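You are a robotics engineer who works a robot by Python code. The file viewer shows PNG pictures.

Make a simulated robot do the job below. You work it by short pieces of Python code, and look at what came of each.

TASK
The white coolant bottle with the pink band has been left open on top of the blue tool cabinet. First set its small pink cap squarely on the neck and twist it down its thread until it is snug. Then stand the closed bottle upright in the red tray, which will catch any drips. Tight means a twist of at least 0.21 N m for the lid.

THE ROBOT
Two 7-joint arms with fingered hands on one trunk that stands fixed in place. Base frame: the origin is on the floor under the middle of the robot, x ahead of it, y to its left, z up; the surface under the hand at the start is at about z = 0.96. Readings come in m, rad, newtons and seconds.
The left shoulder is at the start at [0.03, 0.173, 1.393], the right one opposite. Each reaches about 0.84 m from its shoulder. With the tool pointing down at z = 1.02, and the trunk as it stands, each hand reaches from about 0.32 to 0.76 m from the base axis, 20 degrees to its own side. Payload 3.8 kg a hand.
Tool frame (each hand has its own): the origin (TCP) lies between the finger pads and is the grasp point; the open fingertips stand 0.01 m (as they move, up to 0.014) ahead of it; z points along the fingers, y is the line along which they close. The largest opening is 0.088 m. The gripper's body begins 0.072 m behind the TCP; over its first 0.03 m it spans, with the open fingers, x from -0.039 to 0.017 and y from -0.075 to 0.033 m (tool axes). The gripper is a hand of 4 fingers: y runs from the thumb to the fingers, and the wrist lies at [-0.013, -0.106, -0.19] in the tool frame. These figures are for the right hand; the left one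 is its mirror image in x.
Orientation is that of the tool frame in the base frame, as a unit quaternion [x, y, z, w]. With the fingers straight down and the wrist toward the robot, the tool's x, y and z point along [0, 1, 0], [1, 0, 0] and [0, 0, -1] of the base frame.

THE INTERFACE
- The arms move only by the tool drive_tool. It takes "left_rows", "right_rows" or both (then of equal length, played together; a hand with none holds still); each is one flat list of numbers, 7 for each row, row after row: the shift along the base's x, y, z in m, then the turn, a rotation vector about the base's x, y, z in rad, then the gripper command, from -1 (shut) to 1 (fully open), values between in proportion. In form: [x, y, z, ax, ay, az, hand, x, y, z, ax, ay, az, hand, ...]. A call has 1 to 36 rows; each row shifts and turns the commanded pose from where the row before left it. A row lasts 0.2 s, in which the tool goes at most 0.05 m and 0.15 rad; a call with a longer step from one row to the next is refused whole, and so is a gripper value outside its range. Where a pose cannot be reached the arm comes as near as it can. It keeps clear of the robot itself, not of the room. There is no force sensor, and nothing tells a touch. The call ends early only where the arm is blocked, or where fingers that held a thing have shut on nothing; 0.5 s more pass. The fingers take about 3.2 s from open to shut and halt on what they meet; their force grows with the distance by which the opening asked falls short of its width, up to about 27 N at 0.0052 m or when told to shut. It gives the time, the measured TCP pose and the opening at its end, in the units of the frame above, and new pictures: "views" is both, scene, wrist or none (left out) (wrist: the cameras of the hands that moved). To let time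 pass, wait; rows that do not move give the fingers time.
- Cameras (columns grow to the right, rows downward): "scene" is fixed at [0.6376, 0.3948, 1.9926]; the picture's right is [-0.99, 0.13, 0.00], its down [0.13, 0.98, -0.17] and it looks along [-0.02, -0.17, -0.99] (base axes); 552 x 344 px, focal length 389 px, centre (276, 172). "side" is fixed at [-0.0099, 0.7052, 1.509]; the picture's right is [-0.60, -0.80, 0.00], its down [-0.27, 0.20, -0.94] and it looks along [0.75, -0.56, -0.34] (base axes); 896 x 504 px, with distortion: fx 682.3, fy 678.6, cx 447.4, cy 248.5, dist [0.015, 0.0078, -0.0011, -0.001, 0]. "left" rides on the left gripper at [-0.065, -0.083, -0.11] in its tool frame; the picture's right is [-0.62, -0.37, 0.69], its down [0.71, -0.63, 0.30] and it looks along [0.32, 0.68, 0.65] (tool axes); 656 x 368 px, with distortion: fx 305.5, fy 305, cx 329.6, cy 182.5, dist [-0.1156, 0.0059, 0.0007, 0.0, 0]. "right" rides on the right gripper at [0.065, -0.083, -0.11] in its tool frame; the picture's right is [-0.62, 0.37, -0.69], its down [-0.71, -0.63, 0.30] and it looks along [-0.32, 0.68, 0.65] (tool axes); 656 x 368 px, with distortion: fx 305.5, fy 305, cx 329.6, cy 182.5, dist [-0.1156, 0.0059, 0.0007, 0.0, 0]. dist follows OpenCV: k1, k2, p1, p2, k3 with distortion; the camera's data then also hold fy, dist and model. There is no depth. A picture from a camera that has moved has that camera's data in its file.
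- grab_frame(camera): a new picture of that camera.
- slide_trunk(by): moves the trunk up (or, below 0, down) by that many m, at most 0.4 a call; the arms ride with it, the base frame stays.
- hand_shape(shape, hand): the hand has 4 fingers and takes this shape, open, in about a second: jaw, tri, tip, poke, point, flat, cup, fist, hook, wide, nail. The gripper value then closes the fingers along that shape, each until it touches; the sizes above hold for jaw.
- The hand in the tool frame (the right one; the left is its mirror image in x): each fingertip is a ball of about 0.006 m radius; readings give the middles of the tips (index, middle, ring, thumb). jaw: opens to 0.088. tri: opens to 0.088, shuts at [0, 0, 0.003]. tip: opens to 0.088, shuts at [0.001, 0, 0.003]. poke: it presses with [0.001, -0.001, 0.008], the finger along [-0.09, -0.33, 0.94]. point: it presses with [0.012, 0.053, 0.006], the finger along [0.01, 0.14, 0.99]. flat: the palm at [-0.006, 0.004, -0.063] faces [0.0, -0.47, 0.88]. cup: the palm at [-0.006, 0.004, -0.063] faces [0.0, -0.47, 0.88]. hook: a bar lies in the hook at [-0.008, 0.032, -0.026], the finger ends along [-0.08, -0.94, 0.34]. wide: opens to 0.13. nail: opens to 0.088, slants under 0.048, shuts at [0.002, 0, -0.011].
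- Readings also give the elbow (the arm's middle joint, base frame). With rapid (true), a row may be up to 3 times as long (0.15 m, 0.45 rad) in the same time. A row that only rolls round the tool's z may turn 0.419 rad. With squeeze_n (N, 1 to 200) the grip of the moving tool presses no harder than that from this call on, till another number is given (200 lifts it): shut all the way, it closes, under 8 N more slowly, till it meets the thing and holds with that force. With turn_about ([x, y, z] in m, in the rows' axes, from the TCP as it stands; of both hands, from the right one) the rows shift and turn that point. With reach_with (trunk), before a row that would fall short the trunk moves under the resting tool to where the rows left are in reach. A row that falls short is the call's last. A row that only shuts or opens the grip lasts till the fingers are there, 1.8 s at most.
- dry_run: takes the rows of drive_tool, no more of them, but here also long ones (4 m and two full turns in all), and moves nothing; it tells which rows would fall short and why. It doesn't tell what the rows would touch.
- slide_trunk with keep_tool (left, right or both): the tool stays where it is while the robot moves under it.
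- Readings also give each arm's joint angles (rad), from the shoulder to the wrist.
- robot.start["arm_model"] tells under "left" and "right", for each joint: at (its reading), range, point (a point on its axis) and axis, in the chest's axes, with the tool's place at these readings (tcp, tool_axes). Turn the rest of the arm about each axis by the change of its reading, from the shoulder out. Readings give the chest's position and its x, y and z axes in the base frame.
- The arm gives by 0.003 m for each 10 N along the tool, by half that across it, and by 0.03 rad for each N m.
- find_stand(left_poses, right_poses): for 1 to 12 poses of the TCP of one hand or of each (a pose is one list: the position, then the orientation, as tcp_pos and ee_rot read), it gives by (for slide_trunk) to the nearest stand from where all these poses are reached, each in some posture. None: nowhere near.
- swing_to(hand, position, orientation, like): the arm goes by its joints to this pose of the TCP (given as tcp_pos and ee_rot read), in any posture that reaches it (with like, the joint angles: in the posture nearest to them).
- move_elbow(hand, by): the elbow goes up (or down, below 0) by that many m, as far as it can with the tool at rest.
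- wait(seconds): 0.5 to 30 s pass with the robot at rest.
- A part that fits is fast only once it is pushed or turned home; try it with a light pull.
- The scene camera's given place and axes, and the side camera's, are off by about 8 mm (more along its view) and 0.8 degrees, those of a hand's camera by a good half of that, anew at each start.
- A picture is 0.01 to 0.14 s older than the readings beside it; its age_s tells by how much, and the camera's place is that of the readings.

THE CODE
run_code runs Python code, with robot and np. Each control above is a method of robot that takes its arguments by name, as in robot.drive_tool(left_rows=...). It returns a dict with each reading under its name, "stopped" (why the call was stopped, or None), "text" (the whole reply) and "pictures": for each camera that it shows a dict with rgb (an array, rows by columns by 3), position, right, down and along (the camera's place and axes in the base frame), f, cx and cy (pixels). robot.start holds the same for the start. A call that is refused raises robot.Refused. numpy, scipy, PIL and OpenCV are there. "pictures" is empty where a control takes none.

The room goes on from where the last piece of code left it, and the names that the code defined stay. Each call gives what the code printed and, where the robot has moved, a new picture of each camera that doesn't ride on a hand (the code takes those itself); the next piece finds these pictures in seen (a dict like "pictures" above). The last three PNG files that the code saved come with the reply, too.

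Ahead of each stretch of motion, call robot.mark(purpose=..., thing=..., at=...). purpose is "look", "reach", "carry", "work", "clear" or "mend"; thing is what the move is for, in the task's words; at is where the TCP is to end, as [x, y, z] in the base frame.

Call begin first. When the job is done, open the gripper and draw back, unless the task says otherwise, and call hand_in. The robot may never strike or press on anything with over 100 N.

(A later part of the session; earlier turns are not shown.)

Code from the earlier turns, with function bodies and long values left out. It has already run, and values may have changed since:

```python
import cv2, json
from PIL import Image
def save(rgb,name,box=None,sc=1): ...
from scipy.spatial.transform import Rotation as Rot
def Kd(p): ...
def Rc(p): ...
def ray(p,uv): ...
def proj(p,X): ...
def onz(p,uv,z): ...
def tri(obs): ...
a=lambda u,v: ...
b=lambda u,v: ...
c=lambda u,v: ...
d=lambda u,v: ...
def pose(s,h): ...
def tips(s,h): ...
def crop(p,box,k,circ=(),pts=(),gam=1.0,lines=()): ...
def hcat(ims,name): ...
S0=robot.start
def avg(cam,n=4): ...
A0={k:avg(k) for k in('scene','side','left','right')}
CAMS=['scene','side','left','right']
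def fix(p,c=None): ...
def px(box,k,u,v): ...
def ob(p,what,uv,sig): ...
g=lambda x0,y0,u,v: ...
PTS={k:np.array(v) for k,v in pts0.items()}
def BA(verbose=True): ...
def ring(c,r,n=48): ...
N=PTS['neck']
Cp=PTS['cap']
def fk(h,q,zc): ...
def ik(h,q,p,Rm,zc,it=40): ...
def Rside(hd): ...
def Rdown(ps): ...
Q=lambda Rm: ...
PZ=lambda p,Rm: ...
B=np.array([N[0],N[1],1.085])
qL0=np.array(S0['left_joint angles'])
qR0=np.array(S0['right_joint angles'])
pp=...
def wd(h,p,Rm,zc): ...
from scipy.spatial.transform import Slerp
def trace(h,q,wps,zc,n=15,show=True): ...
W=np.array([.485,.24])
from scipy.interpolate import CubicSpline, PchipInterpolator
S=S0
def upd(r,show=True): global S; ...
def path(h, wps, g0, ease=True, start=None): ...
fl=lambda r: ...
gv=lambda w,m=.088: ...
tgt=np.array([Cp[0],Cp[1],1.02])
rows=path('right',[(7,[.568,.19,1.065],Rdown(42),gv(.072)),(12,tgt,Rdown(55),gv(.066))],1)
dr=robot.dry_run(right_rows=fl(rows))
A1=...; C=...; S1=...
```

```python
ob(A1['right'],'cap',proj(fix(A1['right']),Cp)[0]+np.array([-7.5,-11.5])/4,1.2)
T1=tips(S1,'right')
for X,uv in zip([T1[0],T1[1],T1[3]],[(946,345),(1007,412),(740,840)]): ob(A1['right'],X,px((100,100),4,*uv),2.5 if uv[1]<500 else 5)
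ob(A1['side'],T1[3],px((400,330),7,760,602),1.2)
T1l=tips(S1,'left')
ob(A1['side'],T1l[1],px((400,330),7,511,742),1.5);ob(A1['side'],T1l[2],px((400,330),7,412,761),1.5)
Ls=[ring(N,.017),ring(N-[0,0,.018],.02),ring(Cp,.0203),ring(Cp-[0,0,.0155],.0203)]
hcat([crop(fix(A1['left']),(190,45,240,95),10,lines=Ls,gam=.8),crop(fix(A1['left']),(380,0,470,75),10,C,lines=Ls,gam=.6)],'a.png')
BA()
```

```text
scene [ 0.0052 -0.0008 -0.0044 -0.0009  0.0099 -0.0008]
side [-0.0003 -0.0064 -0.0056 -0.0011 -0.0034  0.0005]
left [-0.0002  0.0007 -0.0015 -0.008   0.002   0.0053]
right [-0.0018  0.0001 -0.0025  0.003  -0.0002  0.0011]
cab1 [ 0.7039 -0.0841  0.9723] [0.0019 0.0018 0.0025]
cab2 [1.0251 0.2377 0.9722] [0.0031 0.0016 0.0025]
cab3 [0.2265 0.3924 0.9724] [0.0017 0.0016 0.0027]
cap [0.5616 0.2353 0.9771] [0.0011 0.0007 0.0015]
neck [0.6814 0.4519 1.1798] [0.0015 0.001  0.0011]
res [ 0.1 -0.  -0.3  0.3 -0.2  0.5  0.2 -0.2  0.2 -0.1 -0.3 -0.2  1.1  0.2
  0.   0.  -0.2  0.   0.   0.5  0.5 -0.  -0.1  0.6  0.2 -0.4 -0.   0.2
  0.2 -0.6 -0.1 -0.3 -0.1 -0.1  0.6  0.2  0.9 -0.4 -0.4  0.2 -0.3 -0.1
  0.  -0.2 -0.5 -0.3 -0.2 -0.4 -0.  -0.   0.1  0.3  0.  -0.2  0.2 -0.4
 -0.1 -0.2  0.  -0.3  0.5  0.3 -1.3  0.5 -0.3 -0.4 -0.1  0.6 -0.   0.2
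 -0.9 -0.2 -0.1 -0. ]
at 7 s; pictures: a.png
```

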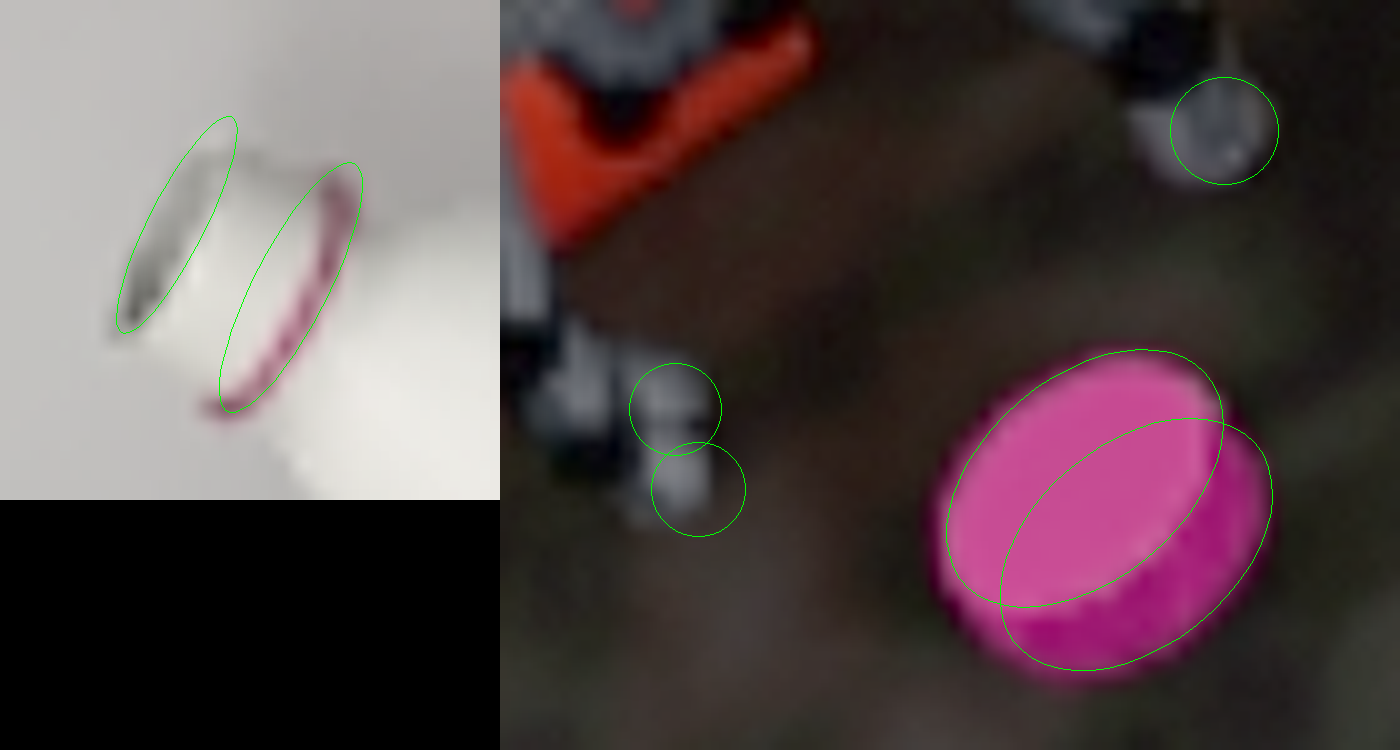

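```python
ob(A1['left'],'neck',px((190,45),10,169,238),.8)
ob(A1['left'],'cap',px((380,0),10,1076-500,485),.7)
ob(A1['left'],T1[3],px((380,0),10,1195-500,132),1.5)
BA(False);Cp=PTS['cap'];N=PTS['neck'];print(Cp,N)
tgt=np.array([Cp[0],Cp[1],Cp[2]-.0043])
rows=path('right',[(6,tgt,Rdown(55),gv(.054))],gv(.066))
upd(robot.drive_tool(right_rows=fl(rows)));print(S['right_fingertips'])
S2=S;A2={k:avg(k) for k in ('right','left','side')}
upd(robot.drive_tool(right_rows=[0,0,0,0,0,0,-1],squeeze_n=15));print(S['right_fingertips'])
S3=S;A3={k:avg(k) for k in ('right','left','side')}
Ls=[ring(Cp,.0203),ring(Cp-[0,0,.0155],.0203)]
hcat([crop(fix(A['right']),(260,170,400,310),5,[(X,.006) for X in tips(s_,'right')],lines=Ls,gam=.6) for A,s_ in((A2,S2),(A3,S3))],'a.png')
hcat([crop(fix(A['left']),(400,10,480,85),9,[(X,.006) for X in tips(s_,'right')],lines=Ls,gam=.6) for A,s_ in((A2,S2),(A3,S3))],'b.png')
```

```text
[0.5613 0.2353 0.9772] [0.6813 0.4518 1.18  ]
t 8.1 stopped None chest [-0.0002, 0.0005, 1.2038]
  left [0.3175, 0.3908, 1.1735] [0.708, 0.707, 0.0, 0.0] gap 0.0878 q [0.56, -0.244, -0.143, 2.246, 0.347, 0.461, -1.087] el [-0.0071, 0.2648, 1.5129]
  right [0.5603, 0.2349, 0.9725] [0.302, 0.953, 0.0, 0.0] gap 0.0562 q [-0.375, 1.361, 0.318, 1.025, -0.672, 0.431, -0.073] el [0.3277, -0.0665, 1.2811]
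[[0.0072, 0.0328, 0.0049], [-0.0085, 0.0325, 0.0031], [-0.0212, -0.006, -0.0467], [0.0, -0.0346, 0.0025]]
t 10.0 stopped None chest [-0.0002, 0.0005, 1.2038]
  left [0.3175, 0.3908, 1.1735] [0.708, 0.707, 0.0, 0.0] gap 0.0878 q [0.56, -0.244, -0.143, 2.246, 0.347, 0.461, -1.087] el [-0.0071, 0.2648, 1.5129]
  right [0.5602, 0.235, 0.9726] [0.302, 0.953, 0.0, 0.0] gap 0.0302 q [-0.377, 1.361, 0.316, 1.025, -0.672, 0.431, -0.072] el [0.3277, -0.0665, 1.2811]
[[0.0086, 0.0214, 0.0028], [-0.0066, 0.0197, 0.0028], [-0.0215, -0.0063, -0.0513], [0.0004, -0.0237, 0.0028]]
at 10 s; pictures: scene, side, a.png, b.png
```

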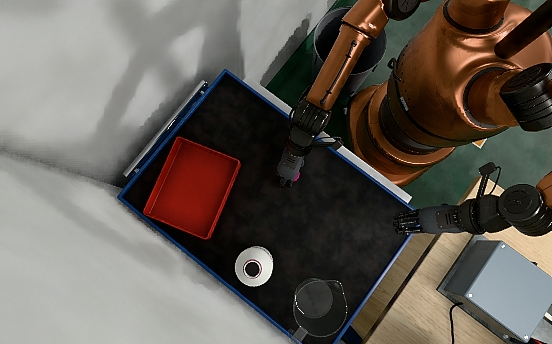

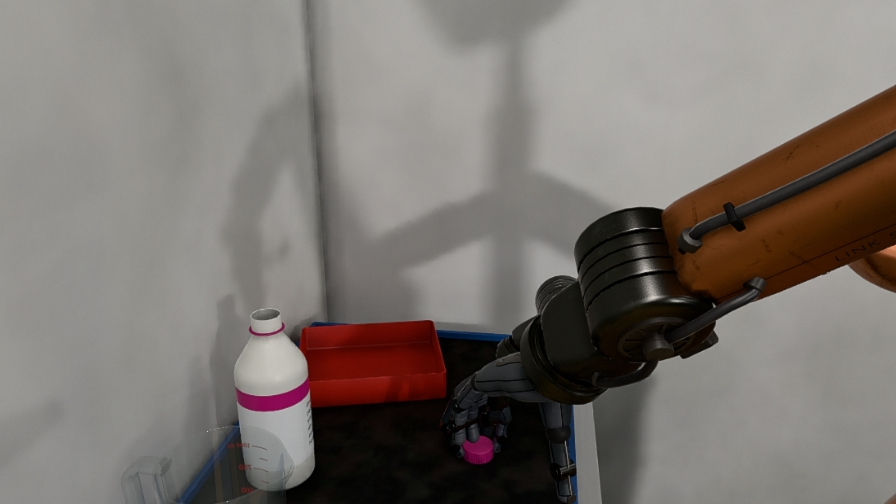

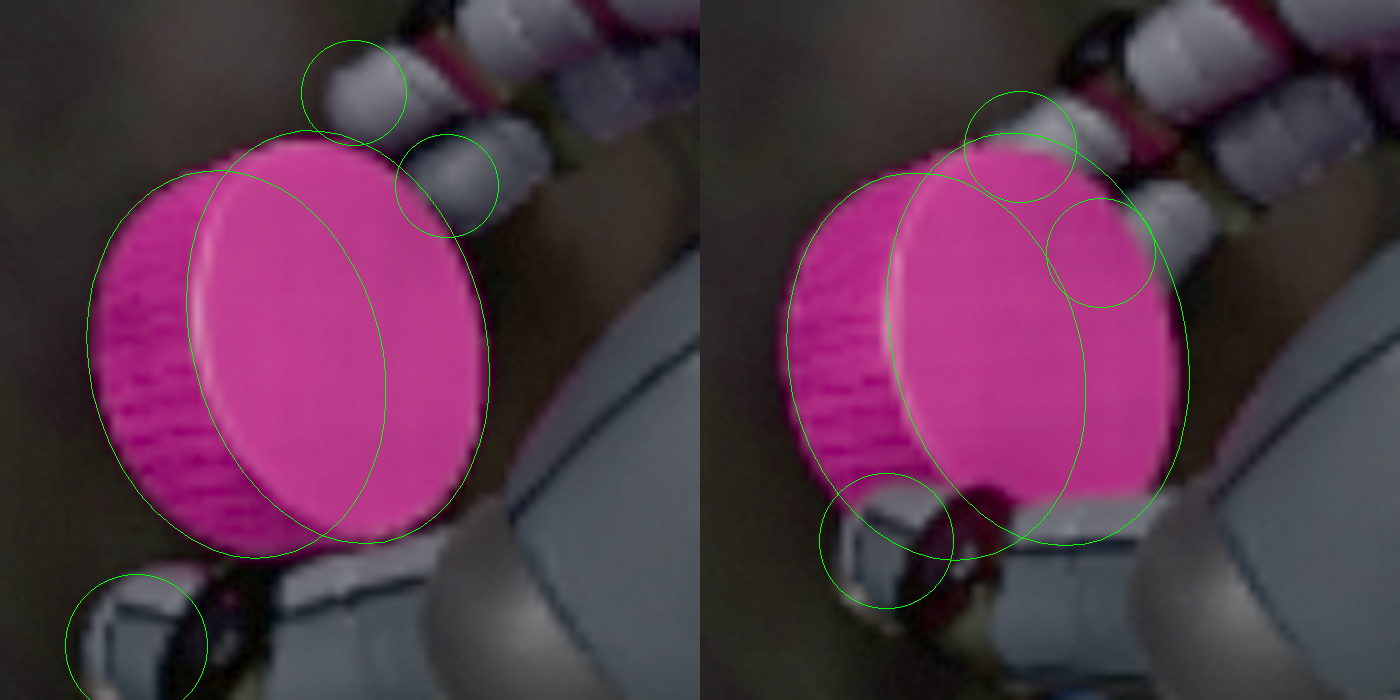

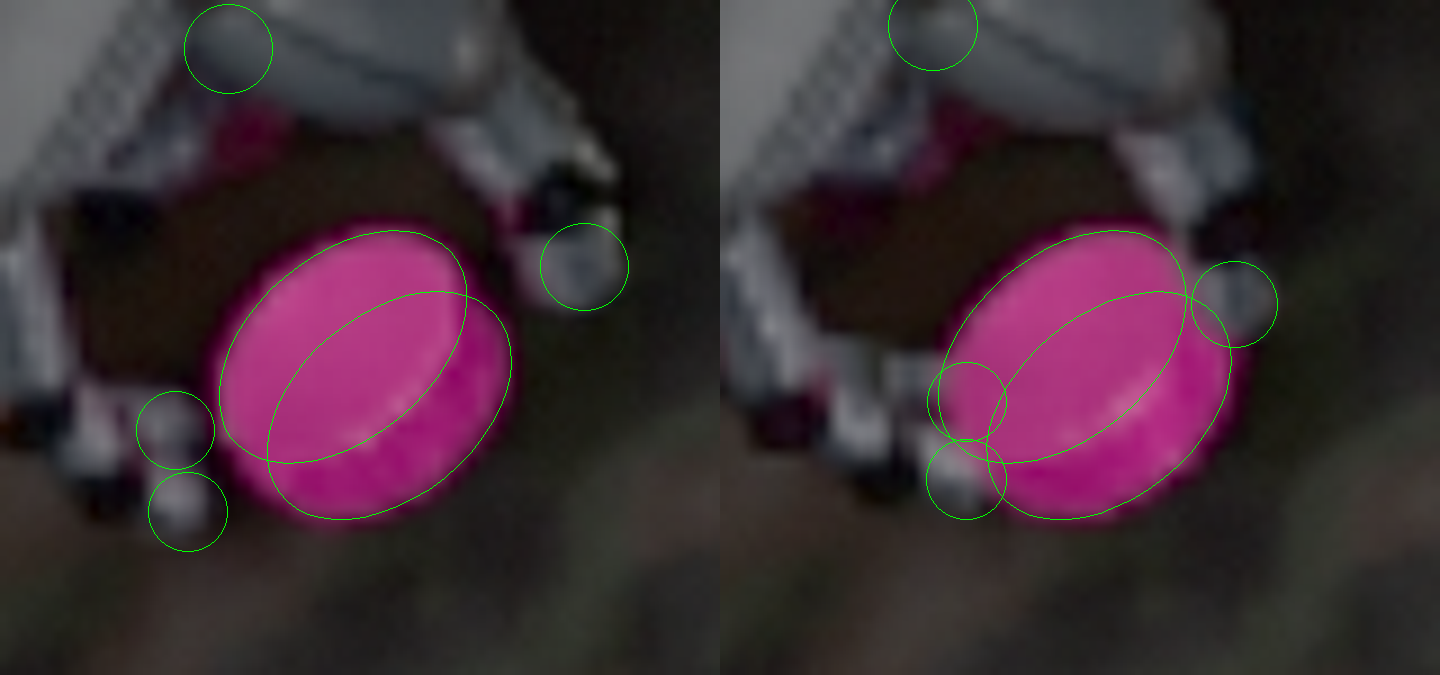

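```python
wait=np.array([.487,.17,1.25])
robot.mark(purpose='carry',thing='pink cap',at=fl(wait))
p,_=pose(S,'right')
rows=path('right',[(2,p+[0,0,.03],Rdown(55),-1),(8,[.52,.195,1.16],Rdown(72),-1),(13,wait,Rdown(88),-1)],-1)
dr=robot.dry_run(right_rows=fl(rows));print(dr['text'])
if 'every row is in reach' in dr['text']:
    upd(robot.drive_tool(right_rows=fl(rows)));print(S['right_fingertips'])
S4=S;A4={k:avg(k) for k in CAMS}
def intool(s_,h,X): p,Rm=pose(s_,h); return (np.array(X)-p)@Rm
def frtool(s_,h,X): p,Rm=pose(s_,h); return np.array(X)@Rm.T+p
ct=np.array([.001,-.001,-.0046])
Ls=[frtool(S,'right',ring(ct,.0197)),frtool(S,'right',ring(ct+[0,0,.0155],.0197))]
def around(p,X,hw,k,**kw):
    u,v=np.round(proj(p,X)[0]).astype(int); box=(u-hw,v-hw,u+hw,v+hw); print(p['cam'],'box',int(box[0]),int(box[1]),'k',k); return crop(p,box,k,**kw)
X=pose(S,'right')[0]
hcat([around(fix(A4['right']),X,70,5,lines=Ls,gam=.7),around(fix(A4['side']),X,35,10,lines=Ls,gam=.7)],'a.png')
JUG=np.array([.548,.558]);SP=np.array([.497,.508])
B=np.array([N[0],N[1],1.085])
hp=np.array([[0,.08,-.005],[.03,.08,-.005],[-.015,.08,-.03],[.035,.08,-.03],[0,-.078,-.005],[.039,.045,-.07],[-.017,.045,-.07],[0,0,0]])
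def clear(p,Rm):
    X=p+hp@Rm.T
    dj=np.hypot(np.maximum(np.minimum(np.linalg.norm(X[:,:2]-JUG,axis=1)-.06,np.linalg.norm(X[:,:2]-SP,axis=1)-.005),0),np.maximum(X[:,2]-1.112,0))
    return round(dj.min(),3),round((np.linalg.norm(X[:7,:2]-B[:2],axis=1)-.0425).min(),3)
pre=np.array([.585,.37,1.09]);Rpre=Rside(8)
qpre,e,pts=ik('left',[1.0,1.35,1.1,1.7,-.4,-1.5,.1],pre,Rpre,1.204);print(qpre,e,pts[3],pts[5])
qa=np.array(S['left_joint angles'])
for t in np.linspace(0,1,11):
    p,Rm,pts,_=fk('left',qa+(qpre-qa)*t,1.204);print(round(t,1),p,clear(p,Rm),pts[3],pts[5])
```

```text
every row is in reach
right fingertips at the last pose, as now bent (base frame): [[0.48, 0.19, 1.248], [0.495, 0.189, 1.248], [0.509, 0.162, 1.302], [0.487, 0.145, 1.248]]
t 13.1 stopped None chest [-0.0003, 0.0005, 1.2037]
  left [0.3174, 0.3908, 1.1735] [0.708, 0.707, 0.0, 0.0] gap 0.0878 q [0.56, -0.244, -0.141, 2.246, 0.347, 0.461, -1.086] el [-0.0071, 0.2648, 1.5129]
  right [0.4875, 0.1694, 1.2528] [0.017, 1.0, 0.003, -0.003] gap 0.0301 q [-0.206, 0.948, 0.819, 1.037, -0.459, 1.147, -0.695] el [0.2957, -0.1548, 1.3913]
[[0.0086, 0.0214, 0.0028], [-0.0066, 0.0197, 0.0028], [-0.0208, -0.004, -0.0552], [0.0009, -0.0244, 0.0018]]
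right box 254 170 k 5
side box 531 215 k 10
[ 1.1264  1.4544  1.1721  1.9474 -0.2661 -1.6578  0.1518] 4.205982194335598e-07 [0.1976 0.4412 1.1319] [0.4118 0.2387 1.0774]
0.0 [0.3164 0.3907 1.1739] (np.float64(0.145), np.float64(0.243)) [-0.0101  0.2656  1.5127] [0.2105 0.4033 1.3637]
0.1 [0.363  0.3983 1.1389] (np.float64(0.095), np.float64(0.198)) [0.0388 0.291  1.5064] [0.2573 0.3944 1.3292]
0.2 [0.4114 0.393  1.1039] (np.float64(0.074), np.float64(0.152)) [0.0838 0.3176 1.4897] [0.2967 0.3813 1.2885]
0.3 [0.4593 0.3752 1.072 ] (np.float64(0.081), np.float64(0.11)) [0.1233 0.3444 1.4635] [0.328  0.364  1.2453]
0.4 [0.5041 0.348  1.0479] (np.float64(0.101), np.float64(0.081)) [0.1562 0.3702 1.4289] [0.3517 0.343  1.2034]
0.5 [0.5437 0.3179 1.0356] (np.float64(0.122), np.float64(0.069)) [0.1816 0.3938 1.3874] [0.3691 0.3196 1.1656]
0.6 [0.5763 0.2931 1.037 ] (np.float64(0.136), np.float64(0.067)) [0.1993 0.4139 1.3406] [0.3816 0.2954 1.1343]
0.7 [0.6    0.2823 1.0501] (np.float64(0.141), np.float64(0.062)) [0.2092 0.4295 1.2901] [0.391  0.2729 1.1105]
0.8 [0.6118 0.2917 1.0691] (np.float64(0.125), np.float64(0.049)) [0.2117 0.4397 1.2375] [0.3987 0.2545 1.0941]
0.9 [0.6081 0.3225 1.0853] (np.float64(0.091), np.float64(0.042)) [0.2076 0.4438 1.1842] [0.4056 0.2425 1.0838]
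1.0 [0.585 0.37  1.09 ] (np.float64(0.051), np.float64(0.07)) [0.1976 0.4412 1.1319] [0.4118 0.2387 1.0774]
at 13 s; pictures: scene, side, a.png
```

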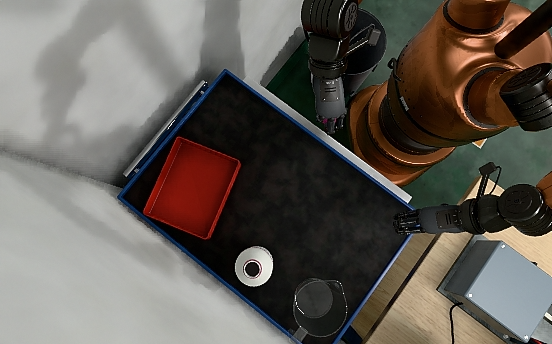

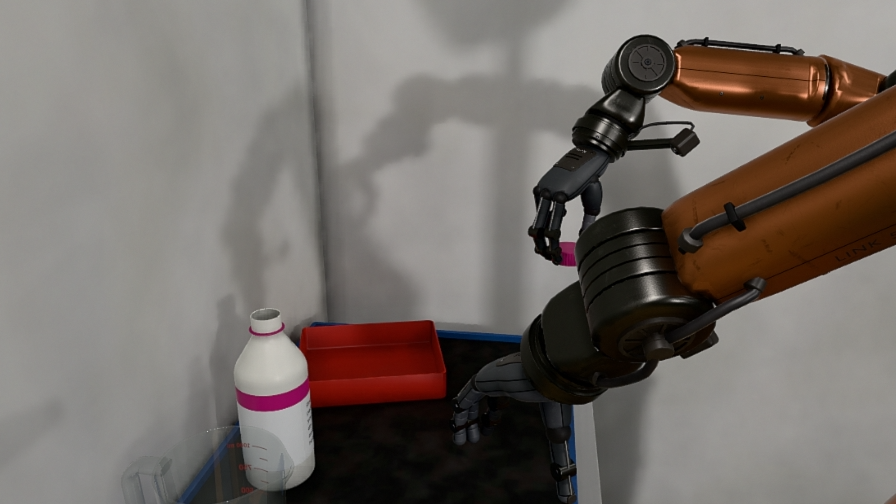

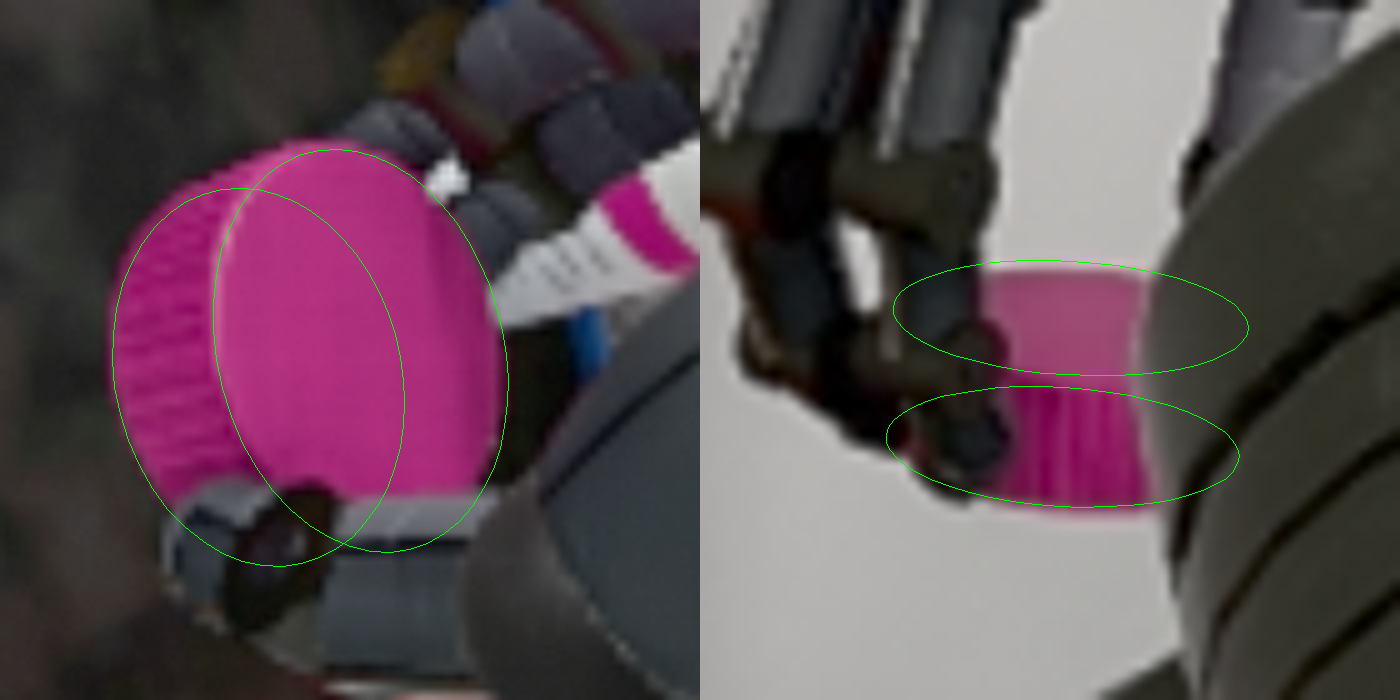

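```python
pre=np.array([.575,.368,1.11]);Rpre=Rside(6)
qpre,e,pts=ik('left',[1.0,1.3,1.1,1.7,-.4,-1.5,.1],pre,Rpre,1.204);print(qpre,e,pts[3],pts[5])
capw=pose(S,'right')[0]
for t in np.linspace(0,1,11):
    p,Rm,pts,_=fk('left',qa+(qpre-qa)*t,1.204);X=p+hp@Rm.T
    print(round(t,1),p,clear(p,Rm),'minz %.3f maxx %.3f'%(X[:,2].min(),X[:,0].max()),'cam-cap %.3f'%np.linalg.norm(p+Rm@[-.07,-.095,-.12]-capw),'wr-cap %.3f'%np.linalg.norm(pts[5]-capw))
trace('left',qpre,[('mid',B-.04*Rside(15)[:,2],Rside(15)),('grasp',B+.012*Rside(15)[:,2],Rside(15)),('work',[W[0],W[1],1.085],Rside(-35)),('abovetray',[.81,.235,1.16],Rside(-25)),('tray',[.81,.235,1.087],Rside(-25))],1.204)
for hd in(10,15,20): print(hd,[clear(B+s_*Rside(hd)[:,2],Rside(hd)) for s_ in(-.07,-.05,-.03,0,.012)])
```

```text
[ 1.1583  1.3938  1.1916  2.0257 -0.2252 -1.6497  0.149 ] 8.147168978865802e-07 [0.1881 0.4511 1.1497] [0.3973 0.2428 1.0974]
0.0 [0.3164 0.3907 1.1739] (np.float64(0.145), np.float64(0.243)) minz 1.174 maxx 0.396 cam-cap 0.309 wr-cap 0.379
0.1 [0.3608 0.3967 1.1387] (np.float64(0.097), np.float64(0.2)) minz 1.139 maxx 0.442 cam-cap 0.262 wr-cap 0.331
0.2 [0.4065 0.3906 1.1039] (np.float64(0.077), np.float64(0.157)) minz 1.104 maxx 0.486 cam-cap 0.222 wr-cap 0.289
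0.3 [0.4516 0.3727 1.0725] (np.float64(0.083), np.float64(0.118)) minz 1.067 maxx 0.529 cam-cap 0.193 wr-cap 0.254
0.4 [0.4939 0.3461 1.0491] (np.float64(0.101), np.float64(0.09)) minz 1.035 maxx 0.569 cam-cap 0.172 wr-cap 0.229
0.5 [0.5317 0.3165 1.0377] (np.float64(0.123), np.float64(0.078)) minz 1.015 maxx 0.601 cam-cap 0.157 wr-cap 0.213
0.6 [0.5632 0.292  1.0403] (np.float64(0.137), np.float64(0.075)) minz 1.011 maxx 0.623 cam-cap 0.143 wr-cap 0.204
0.7 [0.5866 0.2809 1.0554] (np.float64(0.141), np.float64(0.07)) minz 1.024 maxx 0.633 cam-cap 0.127 wr-cap 0.200
0.8 [0.5989 0.2895 1.0777] (np.float64(0.124), np.float64(0.058)) minz 1.050 maxx 0.628 cam-cap 0.110 wr-cap 0.198
0.9 [0.5964 0.3199 1.0988] (np.float64(0.091), np.float64(0.051)) minz 1.082 maxx 0.605 cam-cap 0.103 wr-cap 0.195
1.0 [0.575 0.368 1.11 ] (np.float64(0.052), np.float64(0.077)) minz 1.071 maxx 0.578 cam-cap 0.119 wr-cap 0.194
left mid err 0.0001 [ 1.02  1.47  1.19  1.57 -0.21 -1.5   0.19] elbow [0.225 0.423 1.136] wrist [0.487 0.29  1.072]
left grasp err 0.0001 [ 0.89  1.5   1.2   1.28 -0.2  -1.34  0.2 ] elbow [0.258 0.393 1.136] wrist [0.537 0.303 1.072]
left work err 0.0000 [ 1.45  1.29  1.03  2.42 -0.58 -1.09  0.31] elbow [0.097 0.489 1.167] wrist [0.269 0.262 1.072]
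left abovetray err 0.0000 [ 0.58  1.41  1.14  1.08 -0.13 -0.71  0.22] elbow [0.316 0.325 1.188] wrist [0.593 0.219 1.147]
left tray err 0.0001 [ 0.58  1.55  1.12  0.98 -0.34 -0.69  0.36] elbow [0.316 0.312 1.143] wrist [0.593 0.219 1.074]
10 [(np.float64(0.0), np.float64(0.066)), (np.float64(0.0), np.float64(0.053)), (np.float64(0.011), np.float64(0.043)), (np.float64(0.033), np.float64(0.036)), (np.float64(0.039), np.float64(0.031))]
15 [(np.float64(0.0), np.float64(0.066)), (np.float64(0.001), np.float64(0.053)), (np.float64(0.01), np.float64(0.043)), (np.float64(0.031), np.float64(0.036)), (np.float64(0.041), np.float64(0.031))]
20 [(np.float64(0.006), np.float64(0.066)), (np.float64(0.006), np.float64(0.053)), (np.float64(0.011), np.float64(0.043)), (np.float64(0.028), np.float64(0.036)), (np.float64(0.036), np.float64(0.031))]
at 13 s; pictures: none, as the robot has not moved
```

```python
robot.mark(purpose='reach',thing='coolant bottle',at=fl(B+.012*Rside(18)[:,2]))
upd(robot.hand_shape(shape='wide',hand='left'),False);print(S['left_fingertips'])
upd(robot.swing_to(hand='left',position=fl(pre),orientation=fl(Q(Rpre)),like=fl(qpre)));print(S['left_fingertips'])
S5=S;A5={k:avg(k) for k in CAMS}
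def bottle(N): return [ring(N,.0168),ring(N-[0,0,.017],.0198),ring(N-[0,0,.080],.0425),ring(N-[0,0,.101],.0425),ring(N-[0,0,.212],.0425)]
C=[(X,.005) for X in tips(S,'left')]
crop(fix(A5['left']),(0,0,656,368),2.2,C,lines=bottle(N),gam=.8).save('a.png')
crop(fix(A5['scene']),(200,130,440,344),5,C,lines=bottle(N),gam=.7).save('b.png')
Ls=[frtool(S,'right',ring(ct,.0197)),frtool(S,'right',ring(ct+[0,0,.0155],.0197))]
crop(fix(A5['side']),(200,200,700,504),3,C,lines=bottle(N)+Ls,gam=.7).save('c.png')
```

```text
[[-0.0043, 0.0692, -0.0112], [0.0083, 0.0692, -0.0096], [0.0227, 0.0698, -0.0114], [0.0007, -0.0692, -0.0127]]
t 17.6 stopped None chest [-0.0001, -0.0003, 1.2005]
  left [0.575, 0.3679, 1.1097] [-0.038, 0.707, 0.036, 0.706] gap 0.1293 q [1.143, 1.347, 1.164, 2.03, -0.187, -1.66, 0.194] el [0.1894, 0.4535, 1.1632]
  right [0.4879, 0.1693, 1.2526] [0.018, 1.0, 0.003, -0.003] gap 0.0302 q [-0.209, 0.948, 0.819, 1.031, -0.459, 1.15, -0.693] el [0.2937, -0.155, 1.3867]
[[-0.0053, 0.0693, -0.012], [0.0093, 0.071, -0.0111], [0.0228, 0.0721, -0.0137], [0.0002, -0.07, -0.0137]]
at 18 s; pictures: scene, side, a.png, b.png, c.png
```

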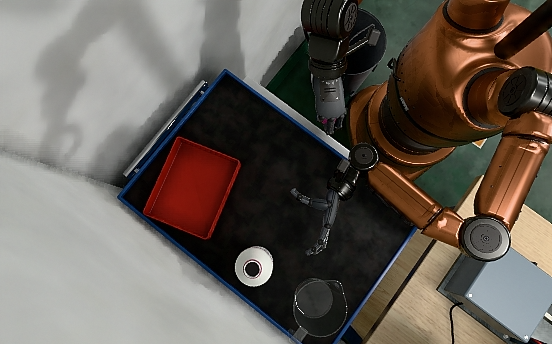

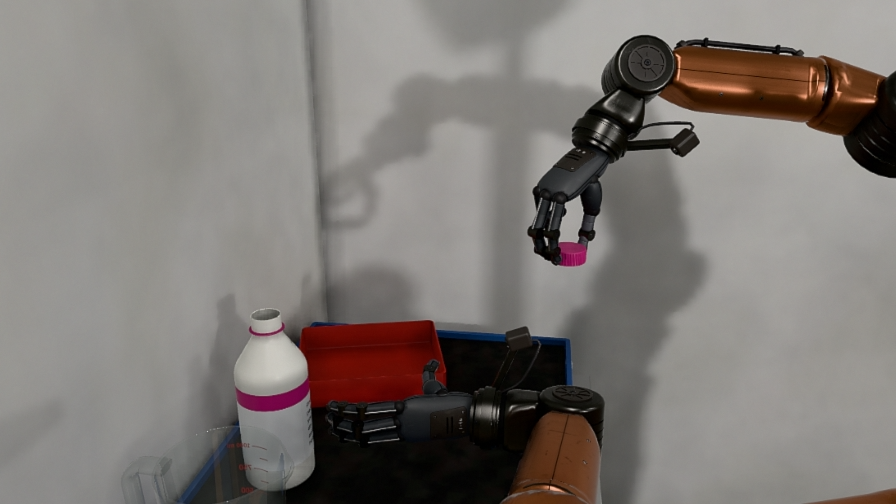

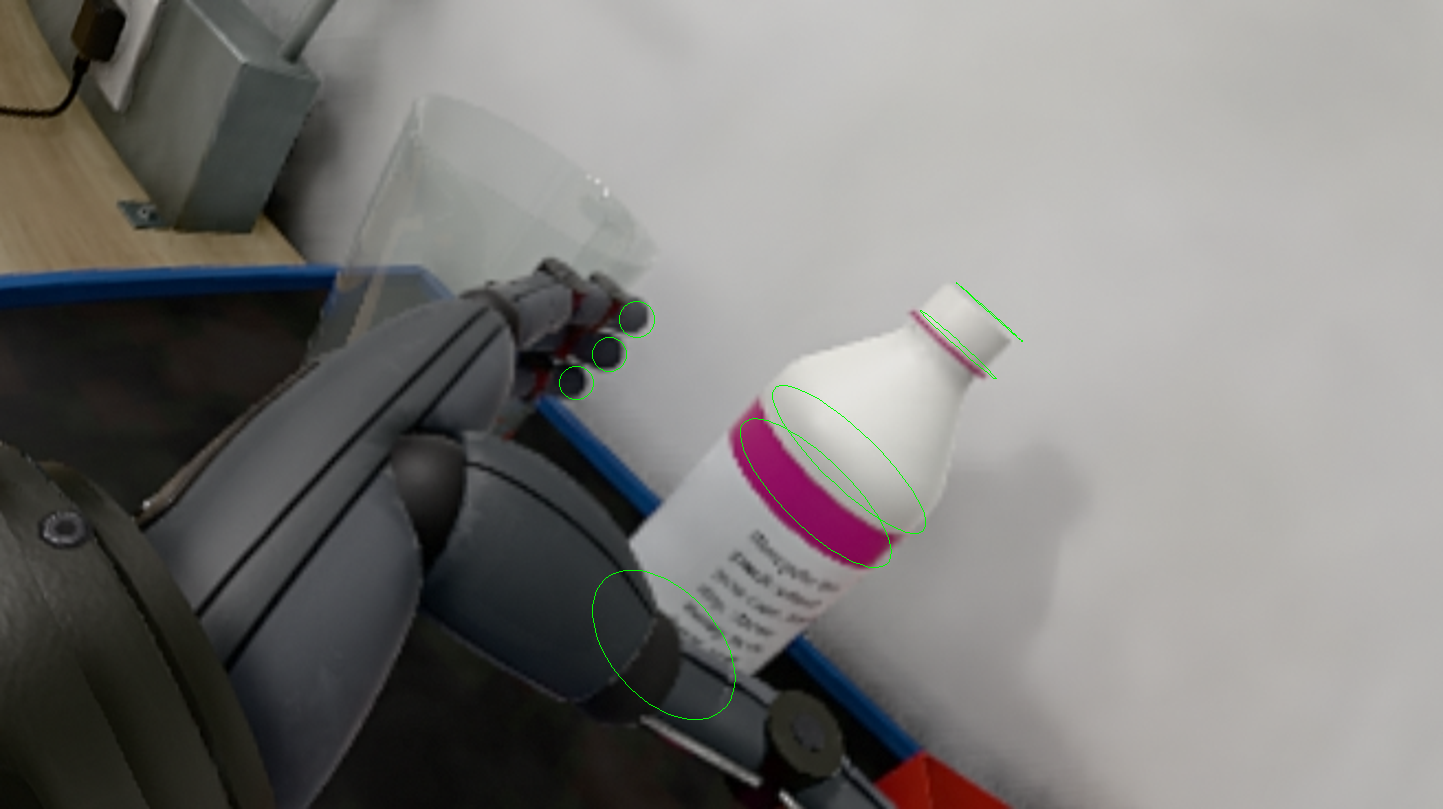

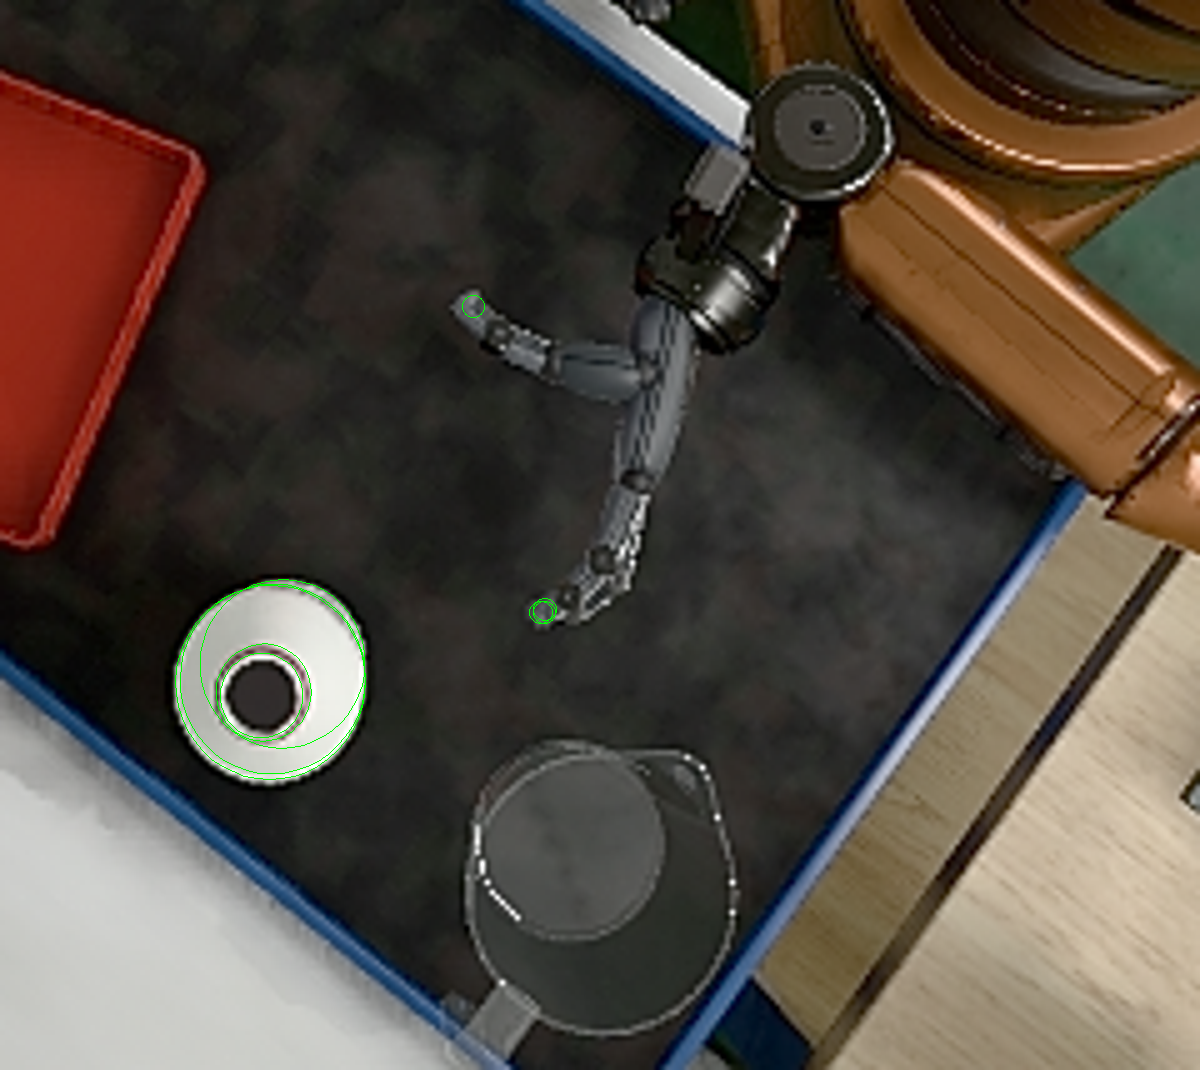

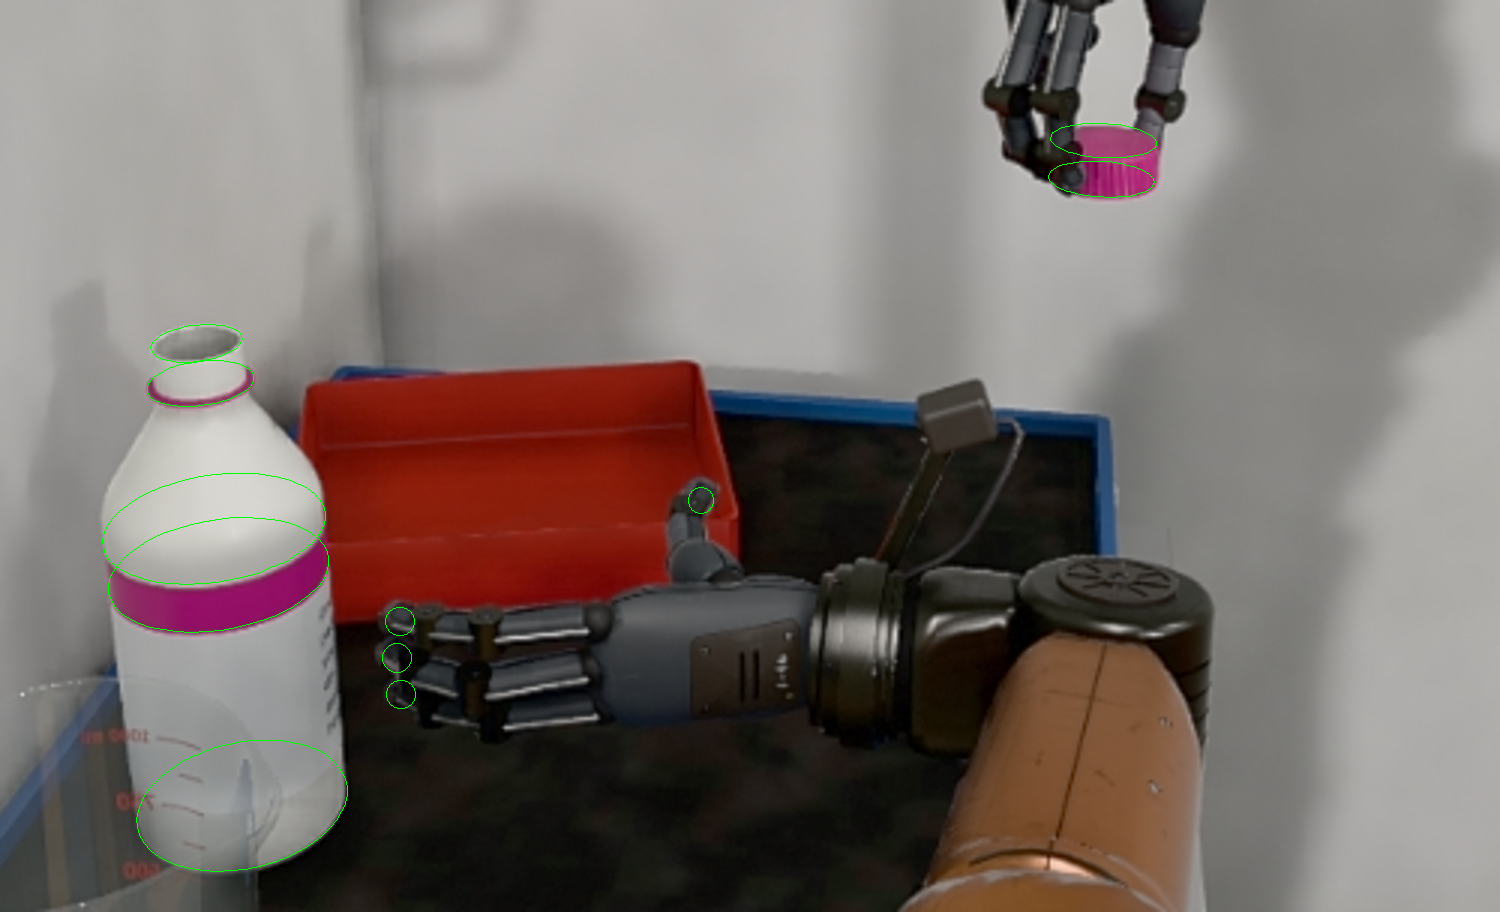

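```python
ob(A5['left'],'neck',proj(fix(A5['left']),N)[0]+np.array([-10,-.5])/2.2,1.2)
T5=tips(S5,'left')
ob(A5['scene'],T5[3],px((200,130),5,470,305),.7);ob(A5['scene'],T5[0],px((200,130),5,541,612),.8)
for X,uv in zip(T5[:3],[(396,615),(391,654),(398,692)]): ob(A5['side'],X,px((200,200),3,*uv),1.5)
BA();N=PTS['neck'];B=np.array([N[0],N[1],1.085])
def ontool(p,uv,s_,h,x=0):
    o,v=ray(p,uv);pp,Rm=pose(s_,h);o=(o-pp)@Rm;v=v@Rm;return o+v*(x-o[0])/v[0]
import matplotlib;matplotlib.use('Agg')
```

```text
scene [ 0.0057 -0.0001 -0.0039 -0.      0.0108 -0.0035]
side [-0.0003 -0.0068 -0.0048 -0.0024 -0.0033 -0.003 ]
left [ 0.0008  0.0001 -0.003  -0.0107  0.0023  0.0051]
right [-0.0021 -0.0002 -0.0035  0.002  -0.0011  0.0001]
cab1 [ 0.7031 -0.0841  0.9718] [0.0018 0.0017 0.0023]
cab2 [1.0233 0.2383 0.9717] [0.0026 0.0014 0.0022]
cab3 [0.2245 0.3914 0.9719] [0.0015 0.0015 0.0024]
cap [0.5602 0.2351 0.9772] [0.0009 0.0006 0.0011]
neck [0.6796 0.4522 1.1791] [0.0009 0.0006 0.0007]
res [ 0.1 -0.  -0.2  0.  -0.2  0.5 -0.  -0.2  0.3  0.  -0.3  0.1  0.8 -0.1
  0.2 -0.  -0.3  0.1 -0.2  0.4  0.5 -0.1 -0.9  0.4  0.1  0.4  0.1  0.2
  0.  -0.4 -0.1 -0.5 -0.  -0.3  0.6  0.   1.  -0.3 -0.2  0.2 -0.5 -0.2
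 -0.2 -0.2 -1.1 -0.3 -0.8 -0.4 -0.5 -0.1 -0.5  0.   0.2 -0.1  0.4 -0.3
  0.1 -0.2  0.3 -0.5 -0.2  0.2 -1.1  0.5 -0.1 -0.3  0.1  0.4 -0.6 -0.
 -1.4 -0.3 -0.5 -0.2  0.8 -0.1  0.3 -0.2  1.1 -0.5  1.2 -0.1  0.2  0.6
  0.1 -0.5  0.5  0.9  0.9  0.3  0.1  0. ]
Traceback (most recent call last):
  File "code15", line 9, in <module>
    import matplotlib;matplotlib.use('Agg')
    ^^^^^^^^^^^^^^^^^
ModuleNotFoundError: No module named 'matplotlib'
at 18 s; pictures: none, as the robot has not moved
```

```python
def ortho(p,s_,h,x=0,k=3500):
    ys=np.arange(-.1,.1,1/k);zs=np.arange(-.12,.06,1/k);Y,Z=np.meshgrid(ys,zs)
    X=frtool(s_,h,np.c_[np.full(Y.size,x),Y.ravel(),Z.ravel()])
    uv=proj(p,X).reshape(*Y.shape,2).astype(np.float32)
    im=cv2.remap((255*(p['rgb']/255)**.6).astype(np.uint8),uv[...,0],uv[...,1],cv2.INTER_CUBIC)
    for zb,col in((0,(0,255,0)),(-.012,(255,255,0))): cv2.circle(im,(int(.1*k),int((zb+.12)*k)),int(.0425*k),col,1)
    return Image.fromarray(im)
hcat([ortho(fix(A0['side']),S0,'left'),ortho(fix(A5['scene']),S5,'left')],'a.png')
```

```text
at 18 s; pictures: a.png
```

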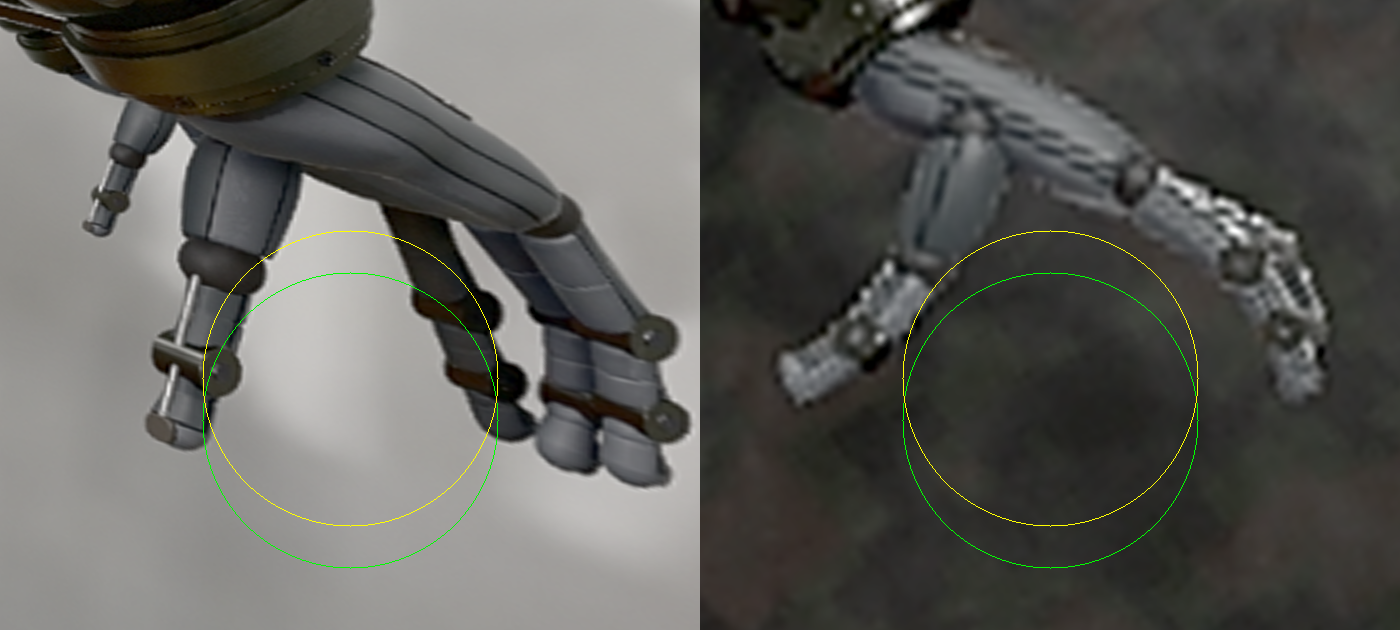

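```python
Rg=Rside(17);bt=np.array([0,.005,-.006]);G=B-Rg@bt
wps=[(4,G+Rg@[-.008,-.026,-.062],Rside(13),1),(7,G+Rg@[0,-.007,-.026],Rside(16),gv(.124,.13)),(10,G,Rg,gv(.118,.13))]
rows=path('left',wps,1)
p,Rm=pose(S,'left')
for r_ in rows:
    p=p+r_[:3];Rm=Rot.from_rotvec(r_[3:6]).as_matrix()@Rm;print(clear(p,Rm),end=' ')
dr=robot.dry_run(left_rows=fl(rows));print(dr['text'])
if 'every row is in reach' in dr['text']:
    robot.mark(purpose='reach',thing='coolant bottle',at=fl(G))
    upd(robot.drive_tool(left_rows=fl(rows)));print(S['left_fingertips'])
    S6=S;A6={k:avg(k) for k in CAMS}
    upd(robot.drive_tool(left_rows=[0,0,0,0,0,0,-1],squeeze_n=27));print(S['left_fingertips'])
    S7=S;A7={k:avg(k) for k in CAMS}
    hcat([ortho(fix(A6['scene']),S6,'left'),ortho(fix(A7['scene']),S7,'left')],'a.png')
    crop(fix(A7['left']),(0,0,656,368),2.2,lines=bottle(N),gam=.8).save('b.png')
    crop(fix(A7['side']),(190,290,450,504),5,lines=bottle(N),gam=.8).save('c.png')
```

```text
(np.float64(0.048), np.float64(0.067)) (np.float64(0.043), np.float64(0.055)) (np.float64(0.036), np.float64(0.043)) (np.float64(0.031), np.float64(0.033)) (np.float64(0.027), np.float64(0.028)) (np.float64(0.024), np.float64(0.029)) (np.float64(0.026), np.float64(0.03)) (np.float64(0.03), np.float64(0.031)) (np.float64(0.034), np.float64(0.032)) (np.float64(0.036), np.float64(0.033)) every row is in reach
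left fingertips at the last pose, as now bent (base frame): [[0.655, 0.513, 1.09], [0.655, 0.514, 1.076], [0.652, 0.514, 1.062], [0.695, 0.379, 1.085]]
t 20.0 stopped None chest [0.0001, -0.0003, 1.2005]
  left [0.687, 0.45, 1.0859] [-0.103, 0.698, 0.107, 0.7] gap 0.1174 q [0.867, 1.461, 1.145, 1.306, -0.147, -1.422, 0.234] el [0.2632, 0.3909, 1.1416]
  right [0.488, 0.1694, 1.2525] [0.018, 1.0, 0.003, -0.003] gap 0.0302 q [-0.209, 0.948, 0.819, 1.031, -0.459, 1.15, -0.693] el [0.2937, -0.155, 1.3867]
[[-0.0045, 0.062, -0.0048], [0.0088, 0.0639, -0.0064], [0.023, 0.0655, -0.0101], [0.0, -0.0612, -0.0054]]
t 22.4 stopped None chest [-0.0002, -0.0006, 1.2005]
  left [0.687, 0.4495, 1.0858] [-0.102, 0.698, 0.11, 0.7] gap 0.078 q [0.866, 1.461, 1.145, 1.304, -0.147, -1.424, 0.232] el [0.261, 0.3896, 1.1459]
  right [0.4878, 0.1691, 1.2526] [0.018, 1.0, 0.003, -0.003] gap 0.0302 q [-0.209, 0.948, 0.819, 1.031, -0.459, 1.15, -0.693] el [0.2937, -0.155, 1.3867]
[[-0.0046, 0.0476, 0.0017], [0.0098, 0.0463, 0.0034], [0.0223, 0.0476, 0.0008], [-0.0001, -0.0437, 0.0025]]
at 22 s; pictures: scene, side, a.png, b.png, c.png
```

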